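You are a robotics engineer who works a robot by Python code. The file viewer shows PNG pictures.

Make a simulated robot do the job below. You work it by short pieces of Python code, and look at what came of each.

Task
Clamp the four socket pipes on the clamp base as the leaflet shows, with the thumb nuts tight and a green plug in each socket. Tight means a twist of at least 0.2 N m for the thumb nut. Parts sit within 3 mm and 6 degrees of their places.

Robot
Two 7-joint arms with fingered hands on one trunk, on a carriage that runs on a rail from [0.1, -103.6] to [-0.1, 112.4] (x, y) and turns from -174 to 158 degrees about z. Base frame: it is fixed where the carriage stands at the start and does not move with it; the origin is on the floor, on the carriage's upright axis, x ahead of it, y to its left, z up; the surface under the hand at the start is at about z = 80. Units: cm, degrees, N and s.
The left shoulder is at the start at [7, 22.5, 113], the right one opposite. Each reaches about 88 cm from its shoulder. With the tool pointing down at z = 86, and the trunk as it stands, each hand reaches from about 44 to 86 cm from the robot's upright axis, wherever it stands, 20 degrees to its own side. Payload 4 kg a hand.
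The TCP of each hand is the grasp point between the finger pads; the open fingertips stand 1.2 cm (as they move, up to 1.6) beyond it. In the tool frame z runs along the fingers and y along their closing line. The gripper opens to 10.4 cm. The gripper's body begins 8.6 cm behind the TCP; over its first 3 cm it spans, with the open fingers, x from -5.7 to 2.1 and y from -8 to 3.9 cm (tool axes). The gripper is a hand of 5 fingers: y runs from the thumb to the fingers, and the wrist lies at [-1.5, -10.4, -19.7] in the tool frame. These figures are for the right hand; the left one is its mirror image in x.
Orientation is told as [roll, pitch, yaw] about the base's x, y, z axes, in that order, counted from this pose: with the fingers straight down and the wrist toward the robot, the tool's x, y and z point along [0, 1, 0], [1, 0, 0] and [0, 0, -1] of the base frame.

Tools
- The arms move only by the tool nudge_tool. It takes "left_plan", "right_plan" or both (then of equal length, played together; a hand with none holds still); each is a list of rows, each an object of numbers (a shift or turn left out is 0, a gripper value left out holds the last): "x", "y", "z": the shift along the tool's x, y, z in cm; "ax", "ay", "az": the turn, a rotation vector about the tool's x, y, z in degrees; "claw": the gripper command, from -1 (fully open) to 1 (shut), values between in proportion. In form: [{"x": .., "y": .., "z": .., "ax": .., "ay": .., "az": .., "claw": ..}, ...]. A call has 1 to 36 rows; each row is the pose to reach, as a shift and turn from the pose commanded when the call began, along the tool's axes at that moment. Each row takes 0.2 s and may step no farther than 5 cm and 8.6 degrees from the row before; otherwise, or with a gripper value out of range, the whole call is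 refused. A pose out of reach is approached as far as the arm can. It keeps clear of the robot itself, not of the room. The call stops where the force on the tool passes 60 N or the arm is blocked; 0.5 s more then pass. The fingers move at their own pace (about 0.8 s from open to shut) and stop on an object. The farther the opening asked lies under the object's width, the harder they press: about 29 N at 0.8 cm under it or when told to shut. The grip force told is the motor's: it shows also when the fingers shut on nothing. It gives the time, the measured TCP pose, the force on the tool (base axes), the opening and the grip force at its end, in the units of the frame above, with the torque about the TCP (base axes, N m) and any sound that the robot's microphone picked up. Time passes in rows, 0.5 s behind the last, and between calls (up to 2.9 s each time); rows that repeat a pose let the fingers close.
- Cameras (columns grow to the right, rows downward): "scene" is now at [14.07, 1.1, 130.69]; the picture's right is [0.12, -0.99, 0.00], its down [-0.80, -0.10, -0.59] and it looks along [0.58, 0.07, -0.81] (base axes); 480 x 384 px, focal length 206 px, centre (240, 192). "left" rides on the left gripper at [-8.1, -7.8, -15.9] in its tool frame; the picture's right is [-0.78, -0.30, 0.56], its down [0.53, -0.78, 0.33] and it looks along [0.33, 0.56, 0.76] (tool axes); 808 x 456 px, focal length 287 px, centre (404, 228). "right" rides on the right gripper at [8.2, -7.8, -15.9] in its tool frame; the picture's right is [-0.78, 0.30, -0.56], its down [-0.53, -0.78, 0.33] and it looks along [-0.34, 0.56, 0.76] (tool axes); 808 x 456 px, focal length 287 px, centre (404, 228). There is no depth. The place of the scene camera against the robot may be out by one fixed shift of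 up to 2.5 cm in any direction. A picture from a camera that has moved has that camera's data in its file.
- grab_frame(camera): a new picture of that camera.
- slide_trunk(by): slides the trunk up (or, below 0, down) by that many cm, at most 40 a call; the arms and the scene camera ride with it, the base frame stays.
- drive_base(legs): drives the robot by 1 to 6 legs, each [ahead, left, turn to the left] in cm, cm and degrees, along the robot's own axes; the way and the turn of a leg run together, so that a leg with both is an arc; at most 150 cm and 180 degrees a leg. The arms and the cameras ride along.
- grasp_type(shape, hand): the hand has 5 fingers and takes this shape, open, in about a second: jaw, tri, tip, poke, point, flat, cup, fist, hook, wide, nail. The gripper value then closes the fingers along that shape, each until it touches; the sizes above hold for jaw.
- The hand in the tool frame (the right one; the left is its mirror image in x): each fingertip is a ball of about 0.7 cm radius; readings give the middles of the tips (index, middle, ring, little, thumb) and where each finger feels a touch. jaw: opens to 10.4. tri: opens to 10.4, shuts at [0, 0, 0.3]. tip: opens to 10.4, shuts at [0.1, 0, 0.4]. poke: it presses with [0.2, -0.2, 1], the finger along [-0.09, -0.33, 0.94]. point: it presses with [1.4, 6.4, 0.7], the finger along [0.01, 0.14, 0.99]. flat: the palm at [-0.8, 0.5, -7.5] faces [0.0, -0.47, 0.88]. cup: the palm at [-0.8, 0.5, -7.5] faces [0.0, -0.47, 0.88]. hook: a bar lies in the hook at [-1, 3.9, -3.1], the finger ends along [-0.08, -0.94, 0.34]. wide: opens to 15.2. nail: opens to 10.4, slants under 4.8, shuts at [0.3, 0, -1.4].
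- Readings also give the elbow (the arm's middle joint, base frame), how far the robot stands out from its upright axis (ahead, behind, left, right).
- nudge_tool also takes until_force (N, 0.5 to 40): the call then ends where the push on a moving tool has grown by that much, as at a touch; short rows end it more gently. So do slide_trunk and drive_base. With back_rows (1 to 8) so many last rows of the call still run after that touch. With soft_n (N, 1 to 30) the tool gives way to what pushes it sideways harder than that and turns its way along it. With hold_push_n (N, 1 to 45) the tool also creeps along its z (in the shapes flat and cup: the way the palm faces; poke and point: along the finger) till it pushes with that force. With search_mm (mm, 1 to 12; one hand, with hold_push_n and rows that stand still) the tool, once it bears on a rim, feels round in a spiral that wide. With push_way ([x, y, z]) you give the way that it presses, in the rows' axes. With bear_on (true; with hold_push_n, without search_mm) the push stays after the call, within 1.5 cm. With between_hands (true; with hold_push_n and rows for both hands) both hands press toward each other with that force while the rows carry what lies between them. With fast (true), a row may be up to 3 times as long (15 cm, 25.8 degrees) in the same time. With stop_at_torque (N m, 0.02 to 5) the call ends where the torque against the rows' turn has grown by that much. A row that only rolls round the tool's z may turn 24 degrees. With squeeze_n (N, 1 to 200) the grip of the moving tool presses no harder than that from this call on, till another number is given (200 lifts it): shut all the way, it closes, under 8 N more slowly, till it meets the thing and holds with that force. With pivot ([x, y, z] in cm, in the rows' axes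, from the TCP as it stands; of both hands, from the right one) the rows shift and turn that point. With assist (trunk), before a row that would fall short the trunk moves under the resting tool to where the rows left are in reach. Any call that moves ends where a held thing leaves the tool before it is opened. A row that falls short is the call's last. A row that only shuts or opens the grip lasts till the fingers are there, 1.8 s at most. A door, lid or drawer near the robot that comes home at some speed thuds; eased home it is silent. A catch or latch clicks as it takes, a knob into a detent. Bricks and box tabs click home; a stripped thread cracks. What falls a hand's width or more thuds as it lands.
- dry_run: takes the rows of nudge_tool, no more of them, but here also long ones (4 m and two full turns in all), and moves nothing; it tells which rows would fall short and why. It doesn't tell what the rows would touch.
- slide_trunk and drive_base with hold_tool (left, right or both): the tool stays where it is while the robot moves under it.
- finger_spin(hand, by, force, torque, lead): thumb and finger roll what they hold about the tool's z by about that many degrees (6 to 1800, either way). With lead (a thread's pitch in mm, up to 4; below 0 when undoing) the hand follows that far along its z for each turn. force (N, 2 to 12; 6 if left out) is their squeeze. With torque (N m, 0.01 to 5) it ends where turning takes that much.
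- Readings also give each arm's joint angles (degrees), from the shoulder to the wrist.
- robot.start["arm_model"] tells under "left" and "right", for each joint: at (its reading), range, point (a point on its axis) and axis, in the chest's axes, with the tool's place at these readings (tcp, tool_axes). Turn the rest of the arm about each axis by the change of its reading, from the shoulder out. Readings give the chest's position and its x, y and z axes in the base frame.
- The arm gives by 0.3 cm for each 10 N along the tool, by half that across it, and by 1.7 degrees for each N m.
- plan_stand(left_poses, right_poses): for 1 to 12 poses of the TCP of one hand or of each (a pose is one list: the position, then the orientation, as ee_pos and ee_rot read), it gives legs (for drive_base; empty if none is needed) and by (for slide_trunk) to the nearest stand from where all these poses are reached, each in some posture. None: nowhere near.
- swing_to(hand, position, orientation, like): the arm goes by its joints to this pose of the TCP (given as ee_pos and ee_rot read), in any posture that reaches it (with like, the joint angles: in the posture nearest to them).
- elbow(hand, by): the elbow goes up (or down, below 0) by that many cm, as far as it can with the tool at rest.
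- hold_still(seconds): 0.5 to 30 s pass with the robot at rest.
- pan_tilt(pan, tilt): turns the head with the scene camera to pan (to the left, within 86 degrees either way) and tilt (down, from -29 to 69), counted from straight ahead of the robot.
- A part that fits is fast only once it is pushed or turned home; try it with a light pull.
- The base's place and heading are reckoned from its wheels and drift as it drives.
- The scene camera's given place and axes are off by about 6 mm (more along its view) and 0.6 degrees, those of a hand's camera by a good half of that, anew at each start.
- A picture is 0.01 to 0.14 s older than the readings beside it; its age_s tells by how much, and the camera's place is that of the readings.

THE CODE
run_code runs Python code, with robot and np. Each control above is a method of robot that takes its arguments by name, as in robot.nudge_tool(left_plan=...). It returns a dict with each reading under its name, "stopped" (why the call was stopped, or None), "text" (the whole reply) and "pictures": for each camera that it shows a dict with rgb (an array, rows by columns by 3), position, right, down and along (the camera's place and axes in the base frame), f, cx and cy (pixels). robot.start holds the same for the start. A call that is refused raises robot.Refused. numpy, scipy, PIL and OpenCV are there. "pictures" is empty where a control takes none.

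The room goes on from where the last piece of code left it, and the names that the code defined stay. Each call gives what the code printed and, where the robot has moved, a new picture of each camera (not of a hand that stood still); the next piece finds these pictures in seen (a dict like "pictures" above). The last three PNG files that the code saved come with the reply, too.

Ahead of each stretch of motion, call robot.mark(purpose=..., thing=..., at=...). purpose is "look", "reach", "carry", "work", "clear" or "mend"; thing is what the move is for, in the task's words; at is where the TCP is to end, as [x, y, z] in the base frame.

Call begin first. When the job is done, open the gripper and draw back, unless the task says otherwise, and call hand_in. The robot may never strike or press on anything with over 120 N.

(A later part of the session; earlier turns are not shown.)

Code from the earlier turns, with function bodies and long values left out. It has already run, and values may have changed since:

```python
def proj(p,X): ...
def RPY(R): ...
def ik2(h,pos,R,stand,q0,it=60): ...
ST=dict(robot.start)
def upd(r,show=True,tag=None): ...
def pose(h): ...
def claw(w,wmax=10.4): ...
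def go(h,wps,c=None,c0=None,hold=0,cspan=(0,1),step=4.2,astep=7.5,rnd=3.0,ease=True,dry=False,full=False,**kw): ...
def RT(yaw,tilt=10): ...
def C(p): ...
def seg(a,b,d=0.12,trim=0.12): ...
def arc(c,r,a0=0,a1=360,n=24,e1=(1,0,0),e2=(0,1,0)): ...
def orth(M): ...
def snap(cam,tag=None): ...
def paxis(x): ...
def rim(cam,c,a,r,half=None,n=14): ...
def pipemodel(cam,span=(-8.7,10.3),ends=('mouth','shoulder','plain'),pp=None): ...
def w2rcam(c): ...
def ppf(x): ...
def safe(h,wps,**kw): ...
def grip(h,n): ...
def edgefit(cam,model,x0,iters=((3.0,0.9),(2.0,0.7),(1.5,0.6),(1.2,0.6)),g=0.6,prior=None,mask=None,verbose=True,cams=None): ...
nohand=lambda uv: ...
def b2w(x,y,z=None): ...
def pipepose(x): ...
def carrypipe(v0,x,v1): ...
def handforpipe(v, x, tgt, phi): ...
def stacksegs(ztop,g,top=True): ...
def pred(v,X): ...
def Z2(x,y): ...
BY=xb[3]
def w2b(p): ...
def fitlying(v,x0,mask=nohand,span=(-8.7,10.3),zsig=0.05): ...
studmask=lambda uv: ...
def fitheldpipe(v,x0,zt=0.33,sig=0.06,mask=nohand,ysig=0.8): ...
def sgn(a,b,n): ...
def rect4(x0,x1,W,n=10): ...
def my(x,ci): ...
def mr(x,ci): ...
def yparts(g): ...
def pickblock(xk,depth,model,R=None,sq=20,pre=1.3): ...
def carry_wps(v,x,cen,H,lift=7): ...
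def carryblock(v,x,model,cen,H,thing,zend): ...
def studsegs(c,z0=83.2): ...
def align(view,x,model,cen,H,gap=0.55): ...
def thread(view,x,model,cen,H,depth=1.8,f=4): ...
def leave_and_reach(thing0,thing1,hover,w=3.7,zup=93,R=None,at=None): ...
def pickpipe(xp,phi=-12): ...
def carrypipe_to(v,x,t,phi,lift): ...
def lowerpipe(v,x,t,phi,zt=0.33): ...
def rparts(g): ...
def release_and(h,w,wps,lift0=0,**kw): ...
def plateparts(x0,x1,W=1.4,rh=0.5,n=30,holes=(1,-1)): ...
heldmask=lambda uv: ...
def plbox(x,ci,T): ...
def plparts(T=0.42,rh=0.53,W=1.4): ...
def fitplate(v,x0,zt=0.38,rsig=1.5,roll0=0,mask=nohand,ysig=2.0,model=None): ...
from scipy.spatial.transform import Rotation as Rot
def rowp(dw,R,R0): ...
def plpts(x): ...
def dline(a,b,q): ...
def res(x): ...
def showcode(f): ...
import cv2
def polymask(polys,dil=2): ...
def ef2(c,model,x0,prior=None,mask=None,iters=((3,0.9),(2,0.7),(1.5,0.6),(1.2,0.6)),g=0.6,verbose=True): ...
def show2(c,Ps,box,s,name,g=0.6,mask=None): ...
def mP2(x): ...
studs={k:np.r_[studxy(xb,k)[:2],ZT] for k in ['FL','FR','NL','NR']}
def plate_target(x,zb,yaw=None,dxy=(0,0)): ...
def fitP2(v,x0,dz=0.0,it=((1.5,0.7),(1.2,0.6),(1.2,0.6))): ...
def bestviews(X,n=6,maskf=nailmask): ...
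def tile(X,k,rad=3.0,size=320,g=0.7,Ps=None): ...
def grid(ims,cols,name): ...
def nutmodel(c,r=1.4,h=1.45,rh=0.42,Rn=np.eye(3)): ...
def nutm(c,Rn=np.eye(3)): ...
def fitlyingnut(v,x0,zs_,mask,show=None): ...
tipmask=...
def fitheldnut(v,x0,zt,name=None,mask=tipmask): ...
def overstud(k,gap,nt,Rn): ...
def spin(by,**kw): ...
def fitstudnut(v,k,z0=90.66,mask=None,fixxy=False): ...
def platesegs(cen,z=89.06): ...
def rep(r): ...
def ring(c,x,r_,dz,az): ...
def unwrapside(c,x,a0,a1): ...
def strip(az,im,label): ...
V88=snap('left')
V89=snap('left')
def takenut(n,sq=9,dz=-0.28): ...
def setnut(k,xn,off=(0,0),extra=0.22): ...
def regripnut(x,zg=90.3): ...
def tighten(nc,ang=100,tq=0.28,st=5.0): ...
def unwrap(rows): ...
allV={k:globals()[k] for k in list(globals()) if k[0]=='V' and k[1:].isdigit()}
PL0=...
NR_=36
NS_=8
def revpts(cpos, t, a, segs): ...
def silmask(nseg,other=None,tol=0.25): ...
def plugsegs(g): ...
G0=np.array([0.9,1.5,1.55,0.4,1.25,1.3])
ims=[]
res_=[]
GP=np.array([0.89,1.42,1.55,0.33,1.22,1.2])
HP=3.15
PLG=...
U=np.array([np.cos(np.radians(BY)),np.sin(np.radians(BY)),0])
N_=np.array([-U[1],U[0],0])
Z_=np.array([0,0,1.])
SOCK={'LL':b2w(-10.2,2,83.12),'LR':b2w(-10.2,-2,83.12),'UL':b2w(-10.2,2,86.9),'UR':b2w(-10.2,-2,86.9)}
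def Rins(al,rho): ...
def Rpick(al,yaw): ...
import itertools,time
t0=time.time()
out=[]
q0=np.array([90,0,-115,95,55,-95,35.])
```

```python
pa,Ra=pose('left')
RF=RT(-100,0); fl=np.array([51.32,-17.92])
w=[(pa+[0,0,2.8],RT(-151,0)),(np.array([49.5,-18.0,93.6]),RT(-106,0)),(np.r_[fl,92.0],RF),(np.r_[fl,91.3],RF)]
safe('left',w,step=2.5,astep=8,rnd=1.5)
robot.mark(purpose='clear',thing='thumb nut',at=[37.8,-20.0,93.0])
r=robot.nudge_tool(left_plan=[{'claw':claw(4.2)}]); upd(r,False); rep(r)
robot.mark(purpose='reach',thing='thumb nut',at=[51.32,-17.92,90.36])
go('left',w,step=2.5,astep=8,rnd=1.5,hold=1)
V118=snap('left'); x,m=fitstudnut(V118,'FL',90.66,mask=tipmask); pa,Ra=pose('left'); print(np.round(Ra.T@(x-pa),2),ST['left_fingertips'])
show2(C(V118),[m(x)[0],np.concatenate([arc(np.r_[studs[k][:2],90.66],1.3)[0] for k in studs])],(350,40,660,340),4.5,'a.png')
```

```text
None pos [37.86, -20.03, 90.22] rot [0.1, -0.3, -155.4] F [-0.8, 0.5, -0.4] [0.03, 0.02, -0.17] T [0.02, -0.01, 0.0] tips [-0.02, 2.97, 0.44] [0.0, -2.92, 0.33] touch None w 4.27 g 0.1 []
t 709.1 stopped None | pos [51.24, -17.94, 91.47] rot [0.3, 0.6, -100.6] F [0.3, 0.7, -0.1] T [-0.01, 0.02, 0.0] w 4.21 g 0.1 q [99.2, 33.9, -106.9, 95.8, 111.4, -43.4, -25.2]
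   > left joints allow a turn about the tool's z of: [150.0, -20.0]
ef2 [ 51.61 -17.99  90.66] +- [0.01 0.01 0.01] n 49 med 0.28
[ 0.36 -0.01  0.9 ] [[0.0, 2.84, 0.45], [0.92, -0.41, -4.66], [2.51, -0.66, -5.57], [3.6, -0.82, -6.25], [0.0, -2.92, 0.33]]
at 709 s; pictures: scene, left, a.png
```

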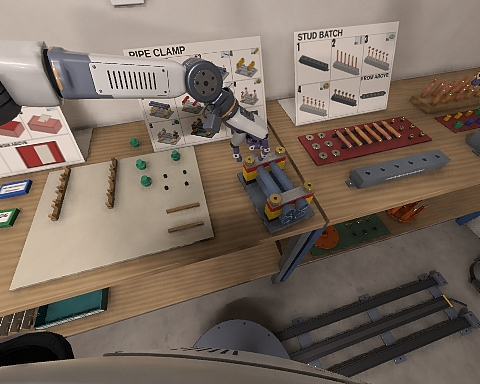

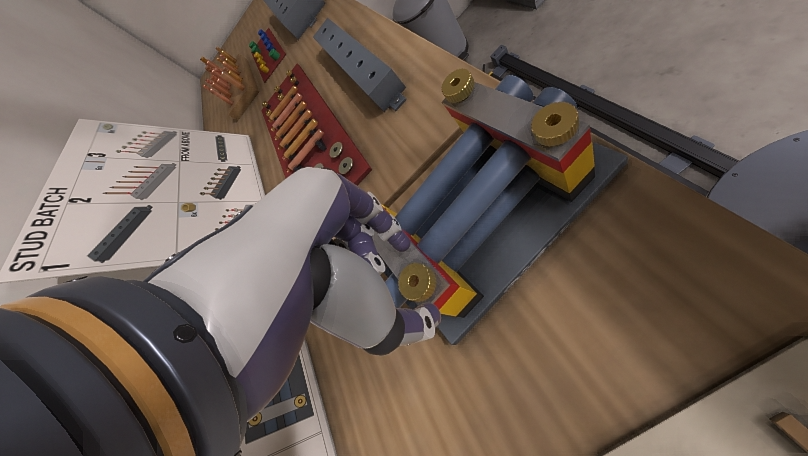

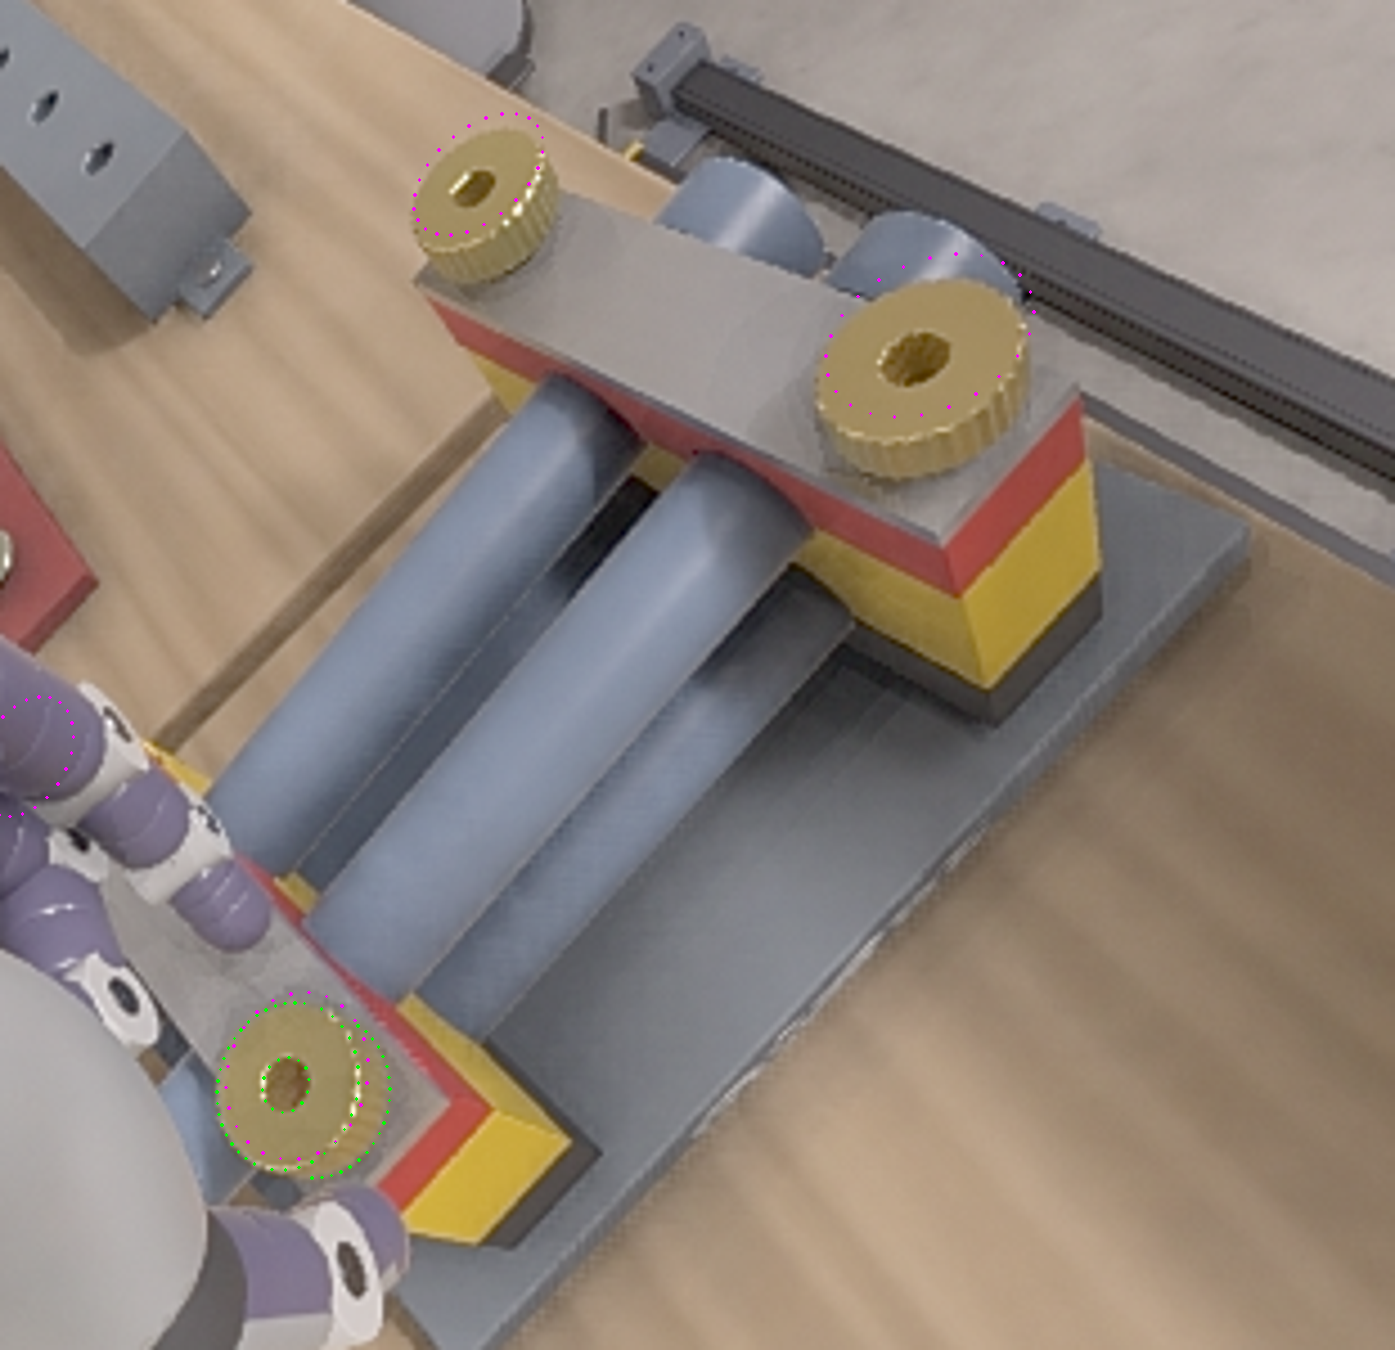

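```python
d=Ra.T@(np.r_[x[:2],90.38]-pa)-np.array([-0.02,0.0,0])
row=dict(x=float(d[0]),y=float(d[1]),z=float(d[2]))
r=robot.nudge_tool(left_plan=[dict(x=row['x'],y=row['y'],z=row['z']*0.5),row,row]); upd(r,False)
V119=snap('left'); x,m=fitstudnut(V119,'FL',90.66,mask=tipmask); pa,Ra=pose('left'); nc=Ra.T@(x-pa); print(np.round(nc,2))
dx=float(nc[0]+0.02) if abs(nc[0]+0.02)>0.06 else 0.0
robot.mark(purpose='work',thing='thumb nut',at=[float(a) for a in pa])
r=robot.nudge_tool(left_plan=[dict(x=dx,claw=1.0)]*3,squeeze_n=200); upd(r,False); rep(r)
V120=snap('left'); x,m=fitstudnut(V120,'FL',90.66,mask=tipmask); pa,Ra=pose('left'); nc=Ra.T@(x-pa); print(np.round(nc,2))
assert ST['left_grip_force']>15 and abs(nc[0])<0.13
r=tighten(nc,ang=24,tq=0.29,st=4.0)
V121=snap('left')
show2(C(V121),[],(360,210,490,340),8,'a.png')
```

```text
ef2 [ 51.6  -17.93  90.66] +- [0.01 0.01 0.01] n 50 med 0.44
[-0.01 -0.11 -0.35]
None pos [51.45, -18.05, 90.23] rot [0.3, 0.5, -100.7] F [-3.0, 0.5, 0.8] [-0.11, 0.01, 0.39] T [-0.04, 0.04, -0.04] tips [-0.11, 1.57, 0.34] [-0.03, -1.83, 0.19] touch [[0.02, 1.28, 0.36], None, None, None, [0.08, -1.27, 0.32]] w 1.98 g 20.3 []
ef2 [ 51.42 -18.    90.66] +- [0.01 0.01 0.01] n 48 med 0.39
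[ 0.13 -0.04 -0.34]
Traceback (most recent call last):
  File "code171", line 10, in <module>
    assert ST['left_grip_force']>15 and abs(nc[0])<0.13
           ^^^^^^^^^^^^^^^^^^^^^^^^^^^^^^^^^^^^^^^^^^^^
AssertionError
at 712 s; pictures: scene, left
```

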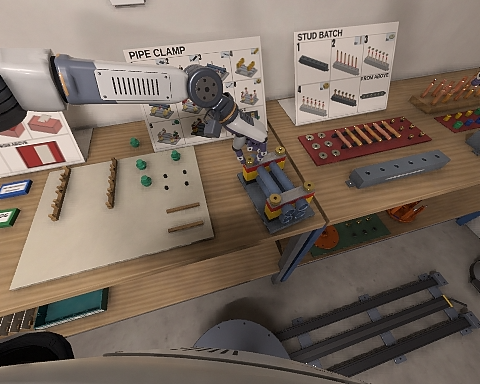

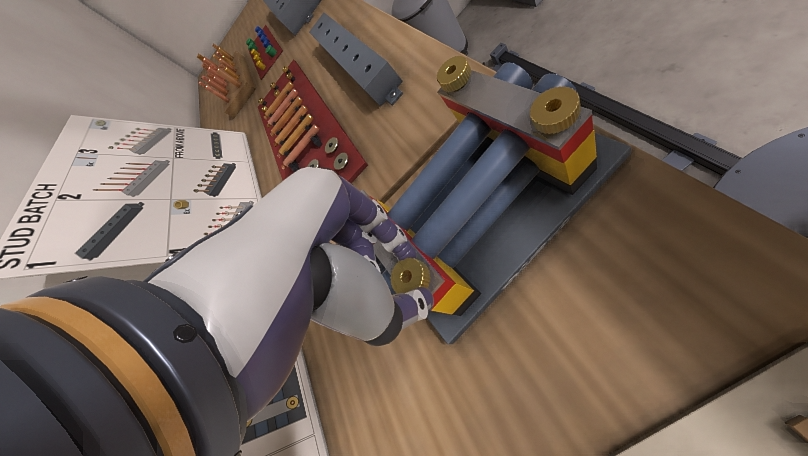

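```python
rows=[dict(x=0.13*min(1,a/8),az=float(a)) for a in np.arange(4,25,4.0)]
r=robot.nudge_tool(left_plan=rows,stop_at_torque=0.29,pivot=[0.0,-0.03,0.0]); upd(r,False); rep(r)
V121=snap('left'); x,m=fitstudnut(V121,'FL',90.66,mask=tipmask); pa,Ra=pose('left'); nc=Ra.T@(x-pa); print(np.round(nc,2))
show2(C(V121),[],(360,210,490,340),8,'a.png')
```

```text
None pos [51.67, -18.04, 90.3] rot [0.0, 0.3, -124.6] F [-3.5, 1.0, 0.4] None T [-0.06, 0.0, 0.17] tips [-0.07, 1.59, 0.34] [-0.73, -1.61, 0.23] touch [[0.0, 1.29, 0.45], None, None, None, [-0.38, -1.19, 0.16]] w 2.0 g 29.0 []
ef2 [ 51.61 -17.94  90.66] +- [0.01 0.01 0.01] n 39 med 0.43
[-0.04 -0.08 -0.42]
at 714 s; pictures: scene, left, a.png
```

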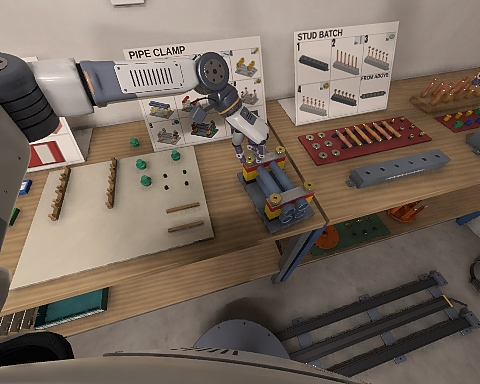

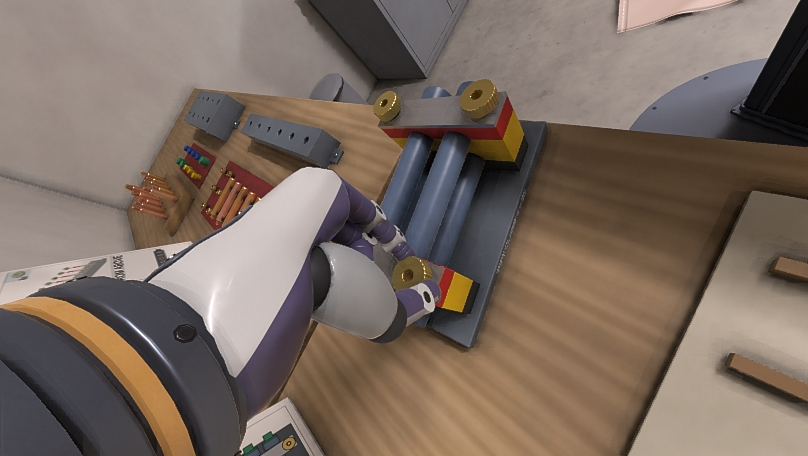

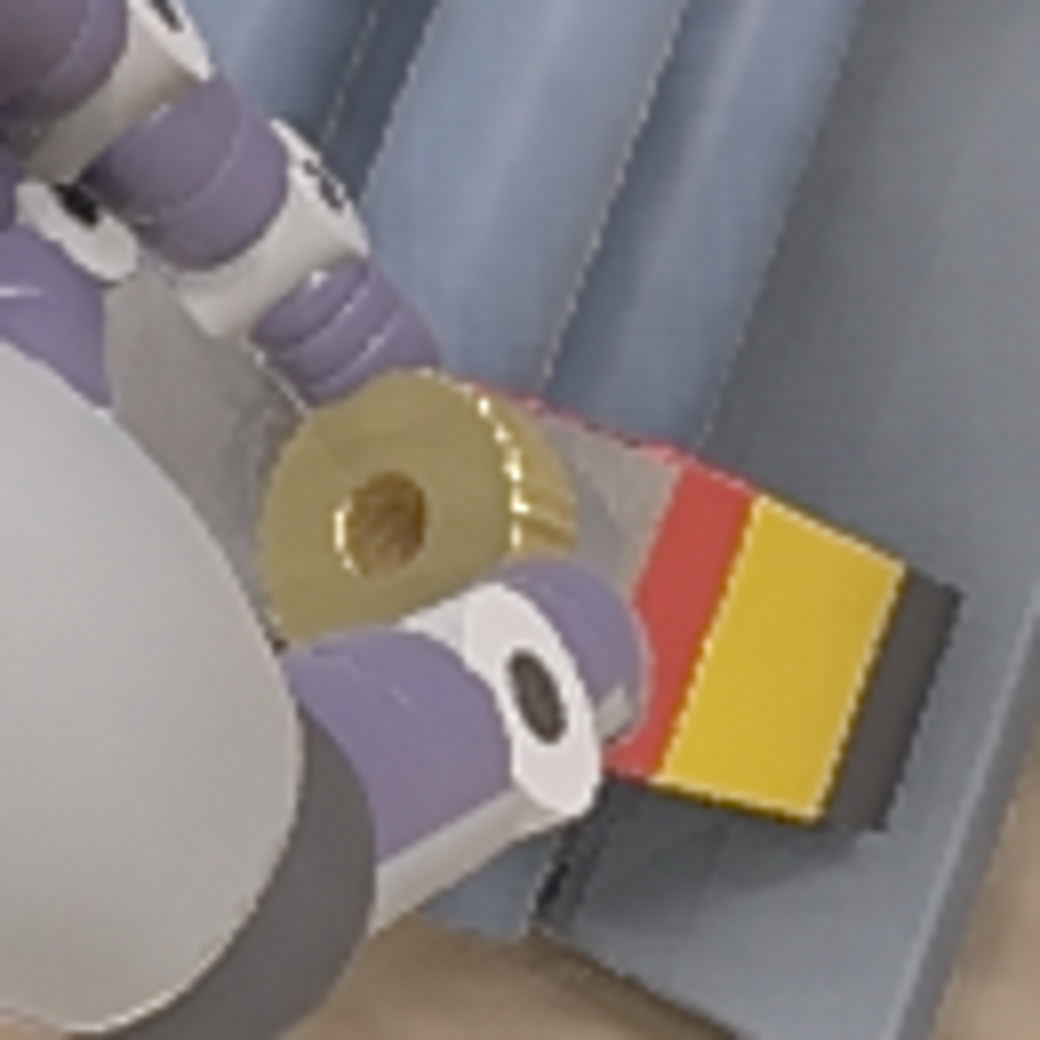

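```python
ims=[]
for k,v in [('V88',V88),('V89',V89),('V118',V118),('V119',V119),('V120',V120),('V121',V121)]:
    xx,m_=fitstudnut(v,'FL',mask=tipmask)
    az,im=unwrapside(C(v),xx,30,230); ims.append(strip(az,im,k))
grid(ims,1,'a.png')
```

```text
ef2 [ 51.41 -17.84  90.66] +- [0.01 0.01 0.01] n 49 med 0.44
ef2 [ 51.34 -18.    90.63] +- [0.   0.01 0.02] n 64 med 0.35
ef2 [ 51.61 -17.99  90.66] +- [0.01 0.01 0.01] n 49 med 0.28
ef2 [ 51.6  -17.93  90.66] +- [0.01 0.01 0.01] n 50 med 0.44
ef2 [ 51.42 -18.    90.66] +- [0.01 0.01 0.01] n 48 med 0.39
ef2 [ 51.61 -17.94  90.66] +- [0.01 0.01 0.01] n 39 med 0.43
at 714 s; pictures: a.png
```

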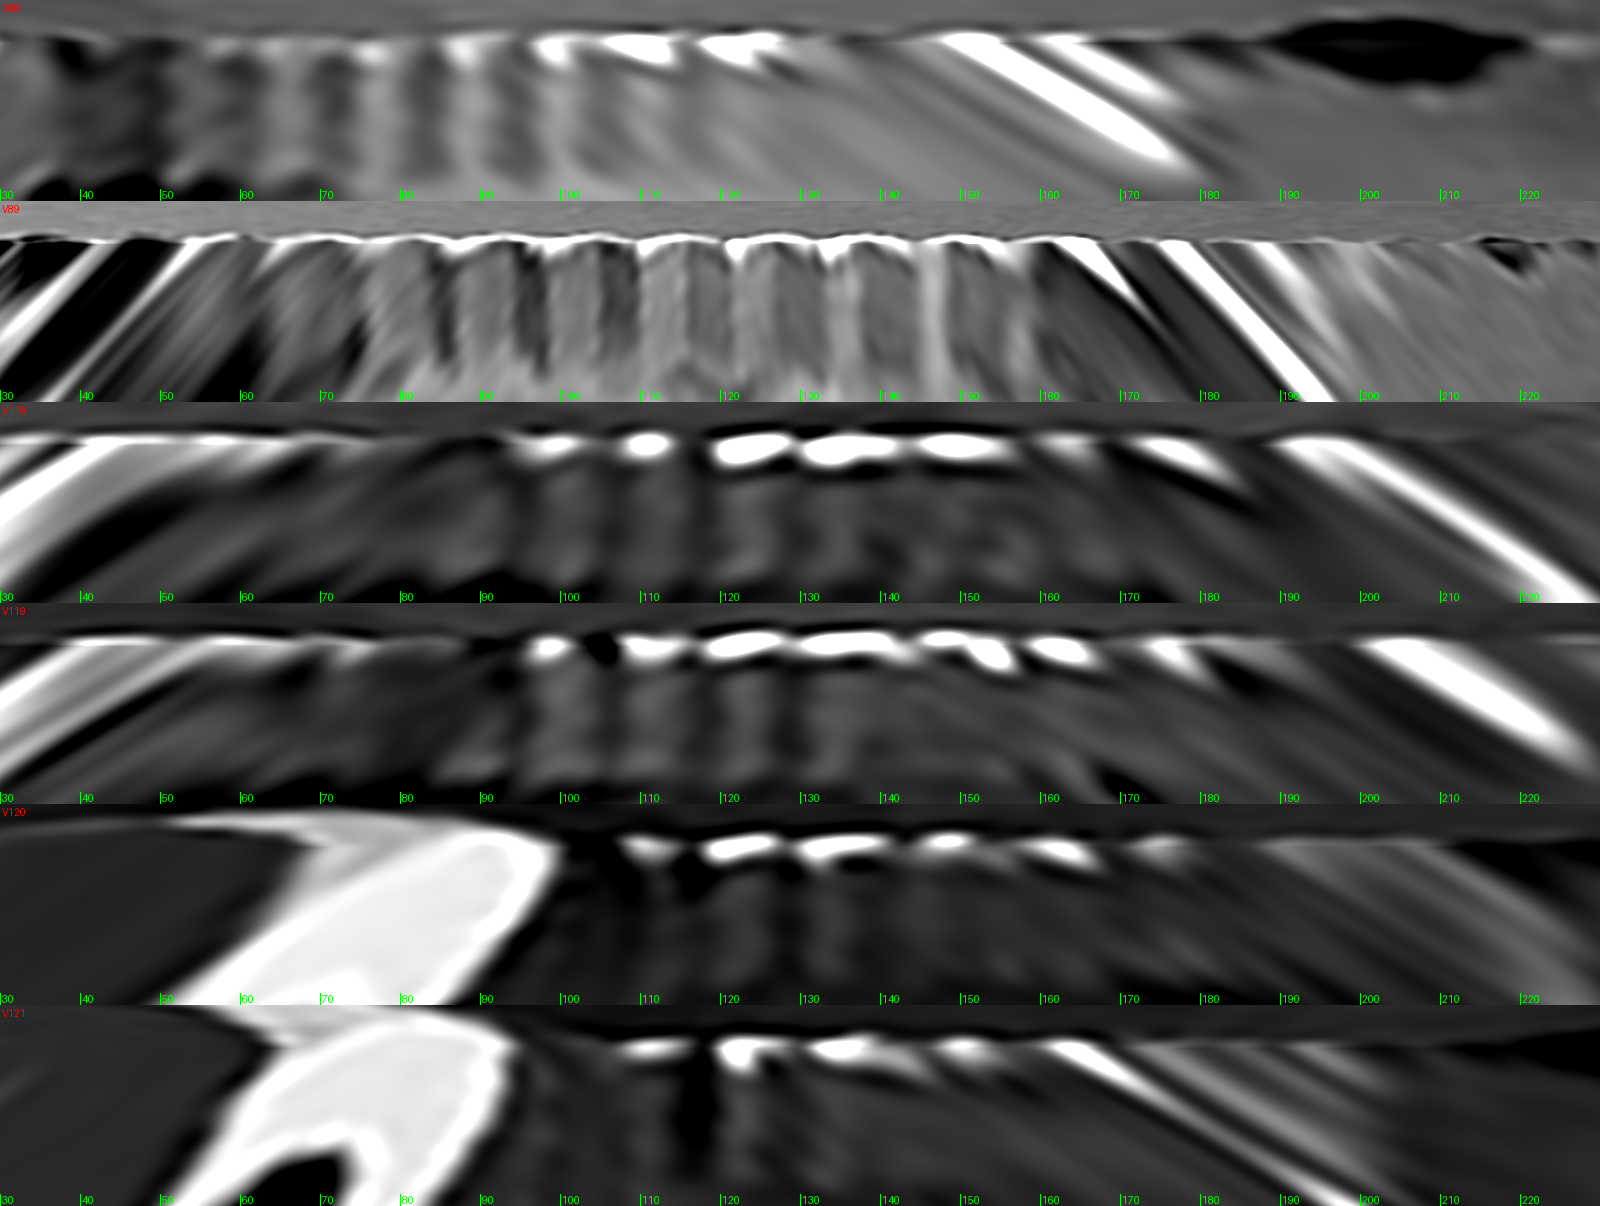

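```python
AL=32; RHO=20
for stand in [(20,-65,113.0),(14,-58,113.0),(24,-62,113.0)]:
    print('stand',stand)
    q=np.array([90,0,-115,95,55,-95,35.]); s_=''
    for k,back in (('LL',6.0),('LL',1.0),('LR',1.0),('UL',6.0),('UR',1.0)):
        o=ik2('left',SOCK[k]-back*U,Rins(AL,RHO),stand,q); s_+=f' {k} e{o[1]:.1f} m{o[2]:.0f}'
    qi=o[0]; print(s_,np.round(qi),np.round(o[3]))
    for k in 'ABCD':
        s_=''
        for yw in (0,-30,-60,-90):
            o=ik2('left',PLG[k]-[0,0,0.4],Rpick(AL,yw),stand,np.array([75,85,-90,110,60,-50,60.+yw*0.8])); s_+=f' | {yw} e{o[1]:.1f} m{o[2]:.0f} {np.round(o[0]).astype(int).tolist()}'
        print(k,s_)
for yw in (0,-30,-60,-90): print(yw,np.degrees(Rot.from_matrix(Rpick(AL,yw).T@Rins(AL,RHO)).magnitude()))
print(np.round(RPY(Rins(AL,RHO)),1))
```

```text
stand (20, -65, 113.0)
 LL e0.0 m15 LL e0.0 m17 LR e0.0 m17 UL e0.0 m16 UR e0.0 m18 [  95.    8. -117.   91.   53.  -97.   42.] [ 41.  -6. 115.]
A  | 0 e0.0 m9 [76, 122, -114, 135, 10, -40, 134] | -30 e0.0 m22 [62, 121, -104, 122, 60, -3, 69] | -60 e0.0 m28 [96, 119, -116, 106, 129, -42, -24] | -90 e0.0 m19 [83, 104, -109, 90, 145, -62, -54]
B  | 0 e0.0 m22 [76, 120, -110, 122, 22, -29, 122] | -30 e0.0 m27 [84, 120, -111, 107, 115, -19, 9] | -60 e0.0 m27 [104, 113, -120, 88, 134, -52, -31] | -90 e0.0 m10 [69, 95, -98, 69, 154, -73, -64]
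C  | 0 e0.0 m26 [63, 102, -93, 118, 23, -41, 132] | -30 e0.0 m40 [50, 104, -83, 104, 86, -9, 51] | -60 e0.0 m17 [74, 96, -100, 85, 147, -39, -31] | -90 e0.0 m23 [40, 81, -56, 62, 141, -73, -51]
D  | 0 e0.0 m37 [63, 110, -100, 94, 51, -11, 100] | -30 e0.0 m21 [111, 110, -126, 74, 129, -38, -13] | -60 e2.4 m0 [32, 89, -68, 43, 164, -68, -57] | -90 e4.4 m7 [47, 70, -24, 19, 104, -108, -69]
stand (14, -58, 113.0)
 LL e0.0 m14 LL e0.0 m16 LR e0.0 m17 UL e0.0 m16 UR e0.0 m18 [  98.    4. -119.   99.   54.  -97.   47.] [ 41.  -8. 117.]
A  | 0 e0.0 m10 [75, 121, -113, 134, 11, -34, 129] | -30 e0.0 m24 [71, 121, -107, 120, 109, -10, 14] | -60 e0.0 m31 [95, 115, -116, 104, 132, -45, -30] | -90 e0.0 m17 [74, 100, -101, 89, 147, -65, -58]
B  | 0 e0.0 m24 [74, 118, -107, 120, 25, -24, 117] | -30 e0.0 m30 [88, 117, -113, 104, 120, -24, 0] | -60 e0.0 m23 [98, 107, -118, 85, 141, -53, -39] | -90 e0.0 m13 [56, 91, -83, 67, 151, -77, -65]
C  | 0 e0.0 m26 [61, 101, -91, 118, 24, -37, 128] | -30 e0.0 m40 [55, 101, -86, 104, 102, -13, 31] | -60 e0.0 m17 [63, 93, -88, 84, 147, -42, -34] | -90 e0.0 m29 [42, 77, -52, 62, 135, -77, -50]
D  | 0 e0.0 m41 [51, 106, -90, 92, 67, -7, 83] | -30 e0.0 m20 [103, 102, -125, 70, 144, -38, -24] | -60 e0.0 m25 [20, 79, -29, 37, 139, -77, -51] | -90 e5.2 m6 [55, 67, -36, 19, 107, -109, -71]
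stand (24, -62, 113.0)
 LL e0.0 m15 LL e0.0 m17 LR e0.0 m19 UL e0.0 m16 UR e0.0 m19 [  89.    2. -109.   78.   46.  -96.   31.] [ 39.  -2. 112.]
A  | 0 e0.0 m10 [67, 108, -103, 134, 11, -48, 140] | -30 e0.0 m22 [63, 112, -99, 122, 42, -12, 90] | -60 e0.0 m31 [85, 107, -110, 105, 133, -33, -22] | -90 e0.0 m17 [64, 95, -90, 89, 147, -58, -51]
B  | 0 e0.0 m23 [69, 108, -101, 121, 21, -36, 129] | -30 e0.0 m37 [64, 108, -97, 107, 108, -11, 24] | -60 e0.0 m19 [86, 101, -110, 88, 145, -43, -34] | -90 e0.0 m16 [48, 87, -71, 68, 148, -72, -57]
C  | 0 e0.0 m30 [54, 91, -79, 114, 27, -47, 129] | -30 e0.0 m42 [53, 94, -79, 102, 72, -18, 64] | -60 e0.0 m27 [47, 87, -68, 82, 137, -39, -22] | -90 e0.0 m38 [44, 69, -46, 57, 125, -77, -43]
D  | 0 e0.0 m45 [58, 102, -90, 94, 46, -18, 106] | -30 e0.0 m19 [85, 98, -113, 75, 145, -28, -17] | -60 e0.0 m23 [24, 79, -35, 44, 141, -68, -44] | -90 e3.5 m3 [66, 59, -39, 5, 99, -105, -73]
0 126.82960497144798
-30 109.94445185990207
-60 97.2012785999754
-90 90.57225221078428
[ 58.   20.  -81.5]
at 714 s; pictures: none, as the robot has not moved
```

```python
pa,Ra=pose('left')
RA=Rpick(AL,-60)
w=[(pa+[0,0,3.0],RT(-122,0)),(np.array([55.0,-5.0,96.0]),Rpick(14,-92)),(np.r_[PLG['A'][:2],93.0],RA)]
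safe('left',w,step=3.5,astep=8,rnd=2.5)
robot.mark(purpose='clear',thing='thumb nut',at=[51.6,-18.0,93.3])
r=robot.nudge_tool(left_plan=[{'claw':claw(4.0)}]); upd(r,False); rep(r)
robot.mark(purpose='reach',thing='green plug',at=[59.3,11.8,83.6])
go('left',w,step=3.5,astep=8,rnd=2.5)
print(ST['robot x, y, heading'])
hd=np.radians(ST['robot x, y, heading'][2])
r=robot.drive_base(legs=[[float(18*np.sin(hd)),float(18*np.cos(hd)),0],[0,0,-35]],hold_tool='left'); upd(r,True)
V122=snap('left'); S122=snap('scene')
```

```text
None pos [51.68, -18.08, 90.29] rot [0.1, 0.4, -124.8] F [-0.1, 0.2, -0.7] [-1.09, 0.0, 0.12] T [-0.03, -0.03, 0.0] tips [-0.04, 2.63, 0.45] [-0.08, -2.84, 0.3] touch None w 3.98 g 0.0 []
t 717.9 stopped None | pos [59.19, 11.88, 92.92] rot [-32.0, 0.1, -59.9] F [0.7, -0.9, 0.8] T [0.01, -0.01, -0.01] w 3.96 g 0.1 q [93.9, 75.3, -103.3, 88.7, 137.3, -60.9, -29.1]
   > left joints allow a turn about the tool's z of: [80.0, -190.0]
[-0.05, -0.04, -22.9]
clock: 727.1
left_ee_pos: [59.42, 12.27, 92.97]
left_ee_rot: [-32.0, 0.0, -59.4]
left_wrist_force: [0.1, 0.0, -0.4]
left_ft_torque: [0.0, 0.02, 0.05]
left_width: 3.96
left_grip_force: 0.1
left_shape: tip
left_fingertips: [[-0.04, 2.63, 0.45], [0.88, -0.46, -4.67], [2.58, -0.75, -5.61], [3.61, -0.79, -6.18], [-0.03, -2.81, 0.27]]
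left_joint angles: [98.1, 114.2, -102.4, 108.7, 122.8, -53.9, -9.7]
left_elbow: [43.11, 51.09, 111.43]
right_ee_pos: [-4.65, -51.26, 110.6]
right_ee_rot: [0.1, 0.0, -57.5]
right_wrist_force: [0.0, -0.1, -0.4]
right_ft_torque: [0.0, 0.01, 0.0]
right_width: 10.36
right_grip_force: 0.1
right_shape: jaw
right_fingertips: [[0.63, 5.85, 0.33], [-1.11, 5.93, 0.39], [-2.77, 5.81, -0.01], [-4.31, 5.72, -1.9], [-0.04, -5.84, 0.19]]
right_joint angles: [74.1, 64.9, -37.8, 97.5, -109.3, 94.4, -157.8]
right_elbow: [-32.69, -29.09, 110.49]
trunk travel left (down, up): [-62.8, 31.2]
robot x, y, heading: [-0.06, 17.69, -57.6]
stands out: [128.0, 105.0, 73.0, 87.6]
chest position: [-0.06, 18.04, 113.33]
chest axes: [[0.5365, -0.8439, 0.0], [0.8439, 0.5365, 0.0001], [-0.0001, -0.0001, 1.0]]
head pan, tilt: [6.9, 54.0]
at 727 s; pictures: scene, right, left
```

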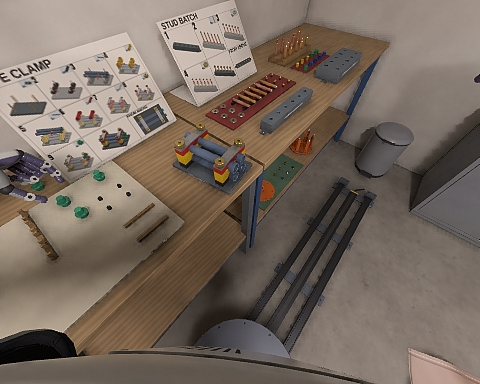

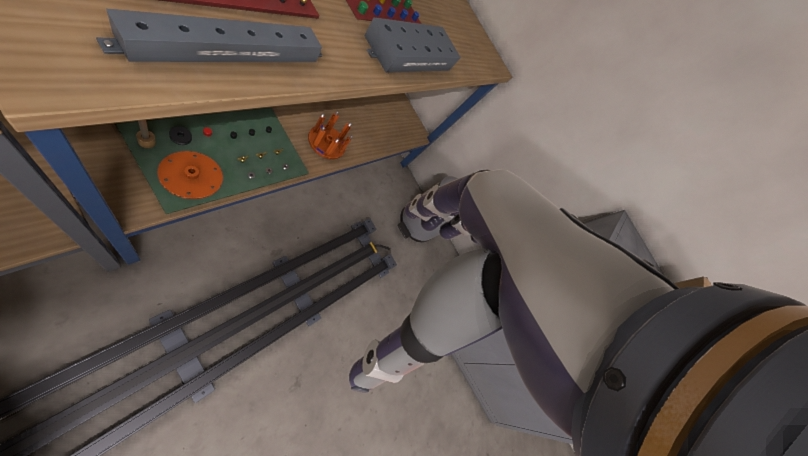

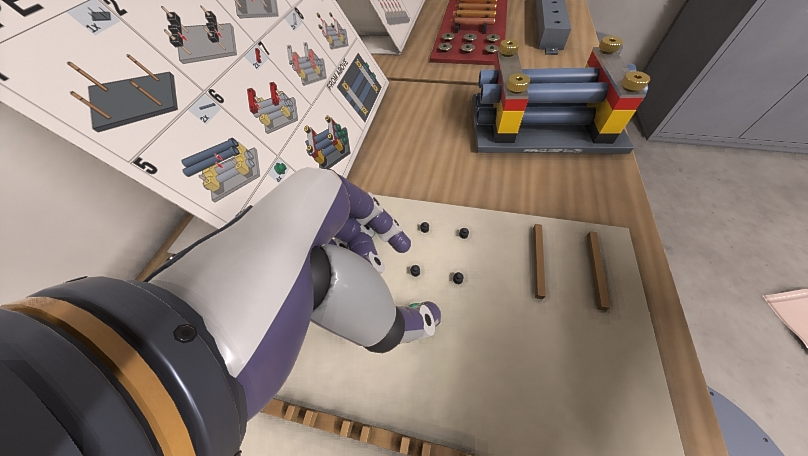

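```python
c=C(V122)
def rect(x0,x1,y0,y1,z,d=0.5): return np.concatenate([seg([x0,y0,z],[x1,y0,z],d)[0],seg([x1,y0,z],[x1,y1,z],d)[0],seg([x1,y1,z],[x0,y1,z],d)[0],seg([x0,y1,z],[x0,y0,z],d)[0]])
show2(c,[np.concatenate([rect(36.6,72.7,-4.05,41.9,80.82),rect(46.8,47.55,-2.15,7,81.63),rect(40.85,41.55,-2.15,7,81.63)]),np.concatenate([arc(np.r_[studs[k][:2],90.66],1.3)[0] for k in studs]),np.concatenate([seg(b2w(*a,81.28),b2w(*b,81.28),0.5)[0] for a,b in [((-11,7),(11,7)),((-11,7),(-11,-7))]]),np.array([PLG[k] for k in PLG])],(370,20,690,340),4.5,'a.png')
for k in studs:
    x_,m_=fitstudnut(V122,k,90.66); print(k,np.round(x_-studs[k],2))
```

```text
ef2 [ 51.72 -17.96  90.66] +- [0.01 0.02 0.01] n 72 med 0.26
FL [0.33 0.05 0.94]
ef2 [ 52.99 -27.41  90.66] +- [0.02 0.03 0.01] n 62 med 0.36
FR [0.17 0.09 0.94]
ef2 [ 37.89 -19.9   90.66] +- [0.02 0.03 0.01] n 70 med 0.33
NL [0.34 0.19 0.94]
ef2 [ 39.21 -29.43  90.66] +- [0.02 0.03 0.01] n 68 med 0.25
NR [0.24 0.16 0.94]
at 727 s; pictures: a.png
```

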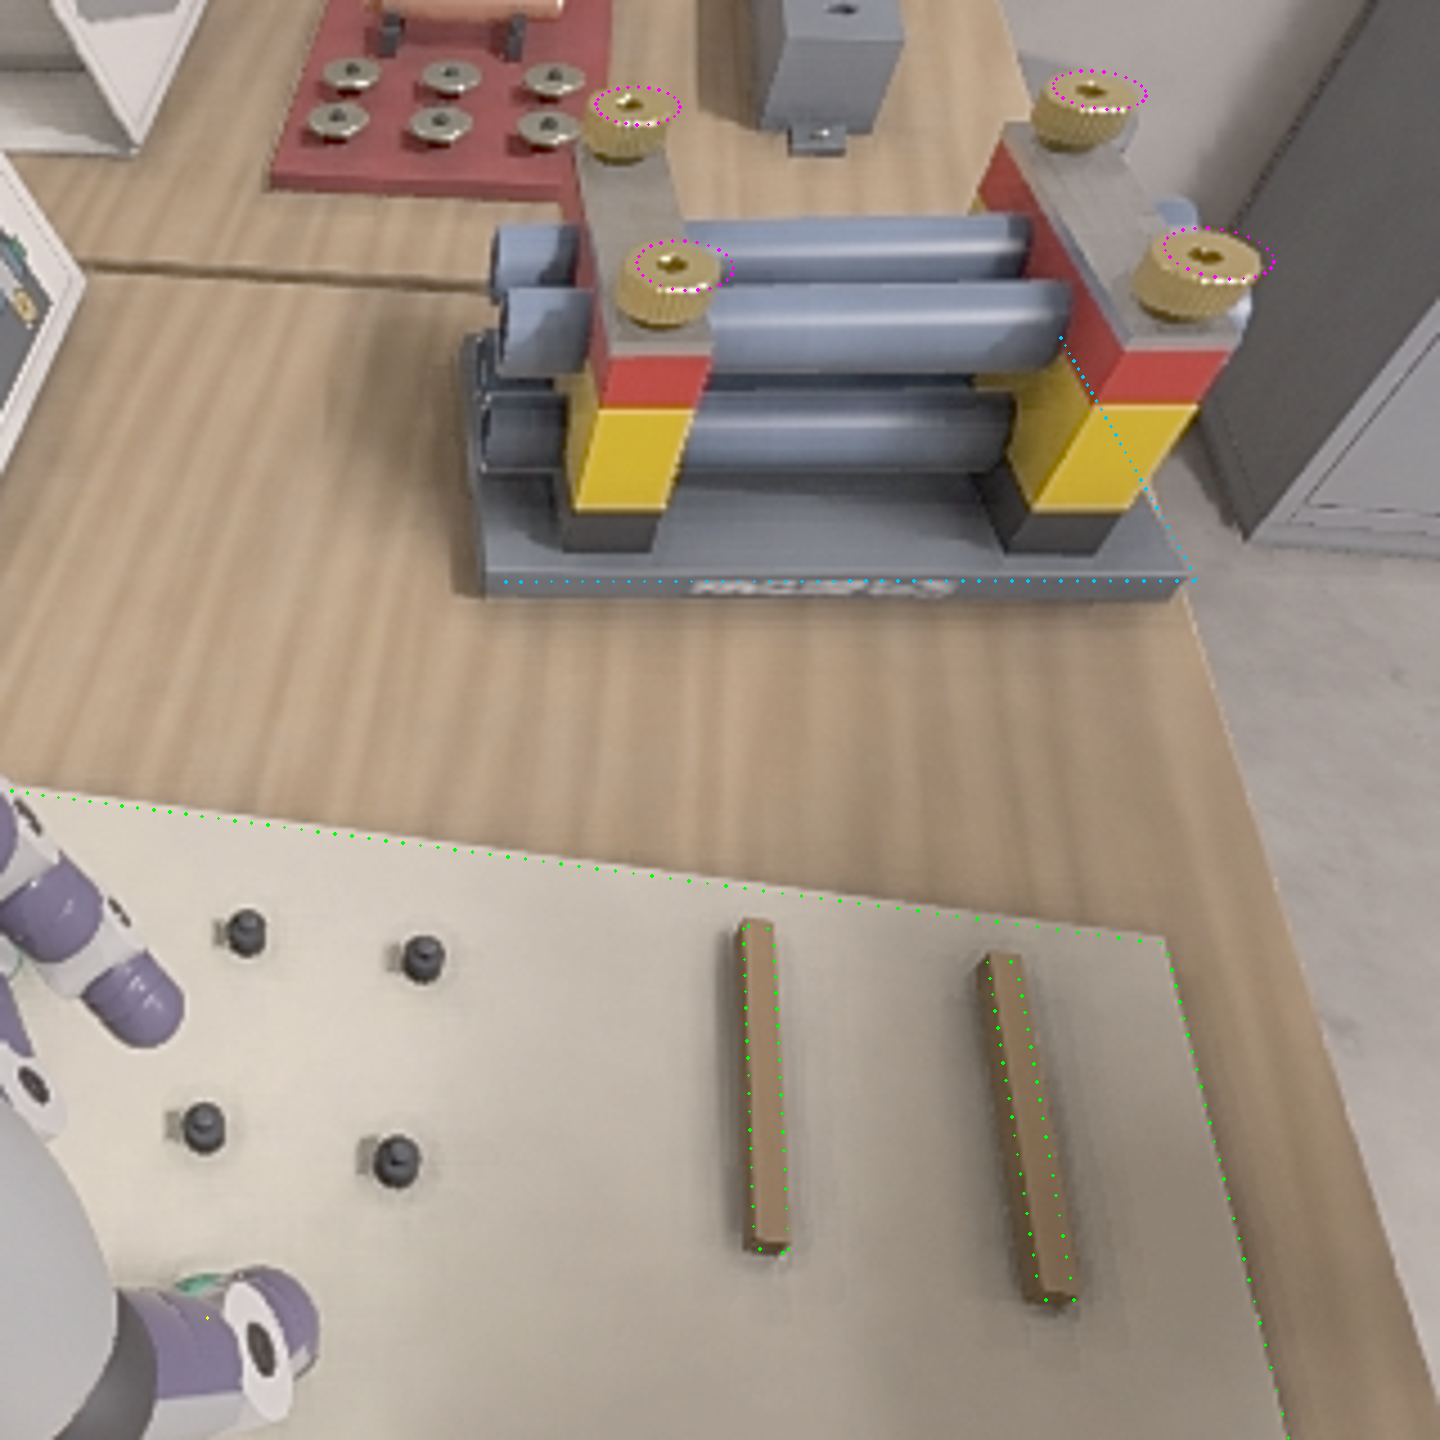

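```python
PT=np.array([-0.05,-0.03,0.35]); SD=0.6
def graspos(top,R): return top-[0,0,SD]-R@PT
def fitstandplug(v,top,mask,name=None,freez=False):
    c=C(v); mdl=lambda x: revpts(c['position'],x,np.array([0,0,-1.]),plugsegs(GP)); mk=silmask(3,mask)
    x=ef2(c,mdl,top,lambda x:[(x[2]-top[2])/(0.3 if freez else 0.01)],mk,iters=((7,1.3),(4,1.0),(2.5,0.8),(1.5,0.6),(1.2,0.6)))
    if name:
        P_=mdl(x)[0]; uv=proj(c,x[None])[0]; show2(c,[P_[mk(proj(c,P_))],arc(x,0.85)[0]],(int(uv[0])-55,int(uv[1])-50,int(uv[0])+55,int(uv[1])+60),9,name)
    return x
openmask=polymask([[(0,298),(150,280),(237,213),(295,168),(337,166),(352,180),(380,205),(400,225),(411,240),(408,251),(400,254),(375,236),(385,266),(380,274),(396,306),(418,303),(432,301),(441,310),(441,325),(428,340),(395,346),(372,352),(310,325),(290,375),(247,420),(240,456),(0,456)]],2)
g=graspos(PLG['A']+[0.0,-0.15,0],RA)
go('left',[(g+[0,0,2.3],RA)],step=2.2,hold=1)
V123=snap('left'); pA=fitstandplug(V123,PLG['A'],openmask,'a.png'); pa,Ra=pose('left')
print(np.round(graspos(pA,Ra)-pa,2))
```

```text
t 728.4 stopped None | pos [59.51, 11.86, 85.89] rot [-32.1, 0.0, -60.1] F [-0.5, -0.6, 0.6] T [0.04, -0.01, 0.02] w 3.96 g 0.0 q [98.0, 110.7, -115.4, 104.9, 127.3, -44.1, -20.4]
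   > left joints allow a turn about the tool's z of: [60.0, -180.0]
ef2 [59.27 11.98 83.97] +- [0.01 0.02 0.01] n 21 med 0.05
[-0.08  0.26 -2.11]
at 728 s; pictures: scene, left, a.png
```

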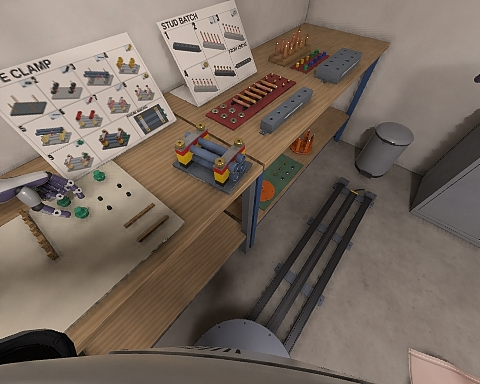

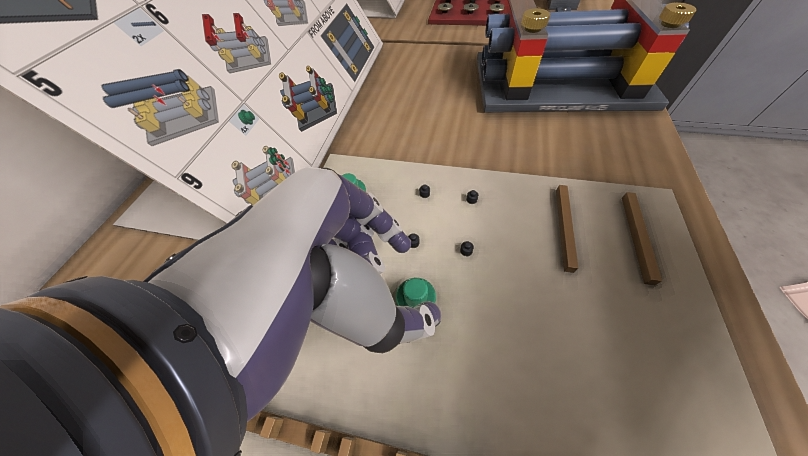

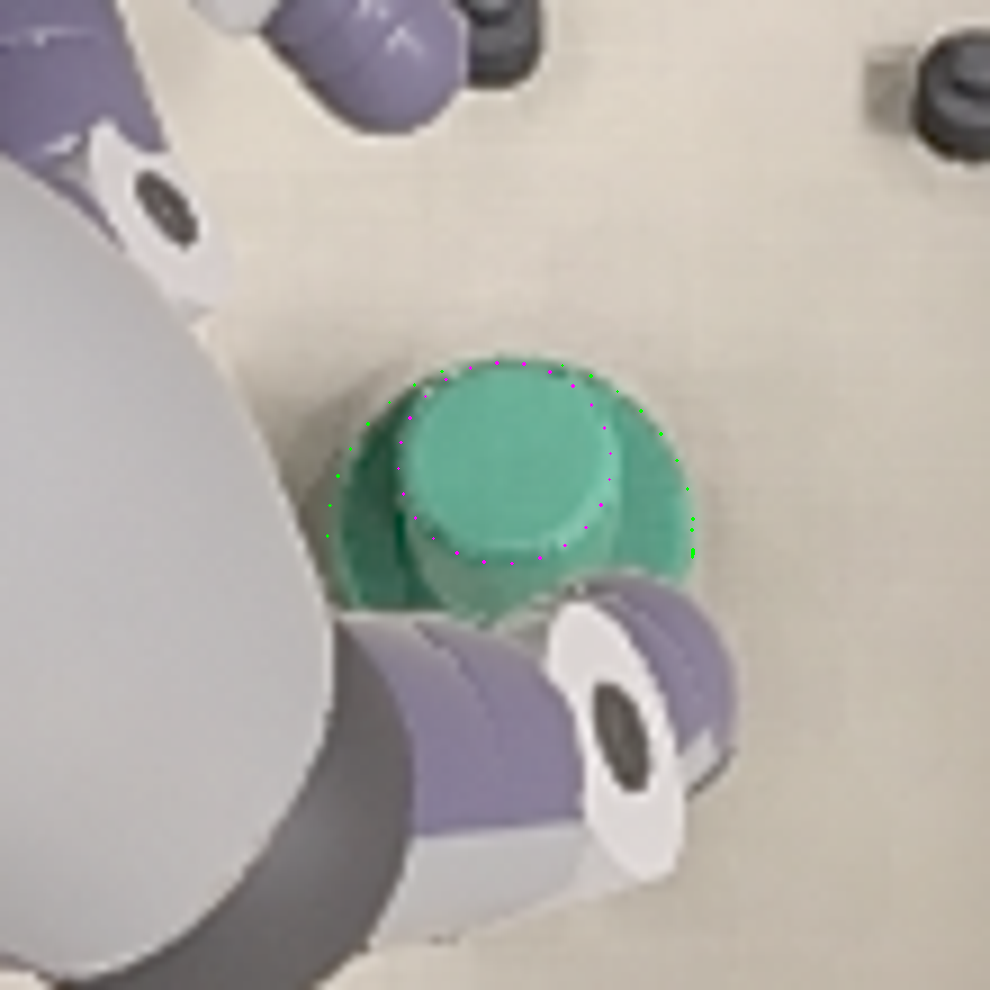

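```python
g=graspos(pA+[0,0,0.03],RA)
go('left',[(np.r_[g[:2],pa[2]-0.6],RA),(g,RA)],c=claw(3.3),c0=claw(4.0),cspan=(0,0.3),step=0.7,rnd=0.4,hold=1)
rep(ST['last'])
V124=snap('left'); pa,Ra=pose('left')
def fitplug(v,x0,mask,pr,name=None,its=((3,0.9),(2,0.7),(1.5,0.6),(1.2,0.6))):
    # x: top centre (3), axis tilt about two directions (deg) from a0
    c=C(v); t0,a0=x0; e1=np.cross(a0,[0.3,0.5,0.81]); e1/=np.linalg.norm(e1); e2=np.cross(a0,e1)
    def ax(x): a=a0+np.radians(x[3])*e1+np.radians(x[4])*e2; return a/np.linalg.norm(a)
    def inner(x):
        a=ax(x); d=c['position']-x[:3]; f1=d-(d@a)*a; f1/=np.linalg.norm(f1); f2=np.cross(a,f1)
        ps=[arc(x[:3]+0.04*a,0.86,-180,180,n=24,e1=f1,e2=f2),arc(x[:3]+GP[1]*a,GP[0],-70,70,n=10,e1=f1,e2=f2)]
        return np.concatenate([p[0] for p in ps]),np.concatenate([p[1] for p in ps])
    def mdl(x):
        P1,T1=revpts(c['position'],x[:3],ax(x),plugsegs(GP)); P2,T2=inner(x); return np.concatenate([P1,P2]),np.concatenate([T1,T2])
    sm=silmask(3,mask); n1=3*(2*NR_+2*NS_)
    mk=lambda uv: np.r_[sm(uv[:n1]),mask(uv[n1:])]
    x=ef2(c,mdl,np.r_[t0,0,0],lambda x:pr(x[:3],ax(x)),mk,iters=its)
    if name:
        P_=mdl(x)[0]; uv=proj(c,x[None,:3])[0]; show2(c,[P_[mk(proj(c,P_))]],(int(uv[0])-50,int(uv[1])-45,int(uv[0])+50,int(uv[1])+55),10,name)
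    return x[:3],ax(x)
DN=np.array([0,0,-1.])
tA,aA=fitplug(V124,(pA,DN),openmask,lambda t,a:[(t[2]-84.0)/0.1,a[0]/0.002,a[1]/0.002],'a.png')
print(np.round(Ra.T@(tA+SD*DN-pa),2))
```

```text
t 729.7 stopped None | pos [59.4, 12.08, 83.76] rot [-32.1, 0.1, -60.1] F [-0.9, -0.1, 0.5] T [-0.01, 0.0, -0.01] w 3.43 g 0.0 q [98.5, 110.1, -119.3, 103.9, 129.1, -41.7, -24.0]
   > left joints allow a turn about the tool's z of: [50.0, -180.0]
None pos [59.4, 12.08, 83.76] rot [-32.1, 0.1, -60.1] F [-0.9, -0.1, 0.5] None T [-0.01, 0.0, -0.01] tips [-0.04, 2.37, 0.44] [0.08, -2.36, 0.24] touch None w 3.43 g 0.0 []
ef2 [59.18 11.84 83.74  0.01 -0.  ] +- [0.01 0.03 0.06 0.09 0.09] n 78 med 0.3
[0.13 0.12 0.62]
at 730 s; pictures: scene, left, a.png
```

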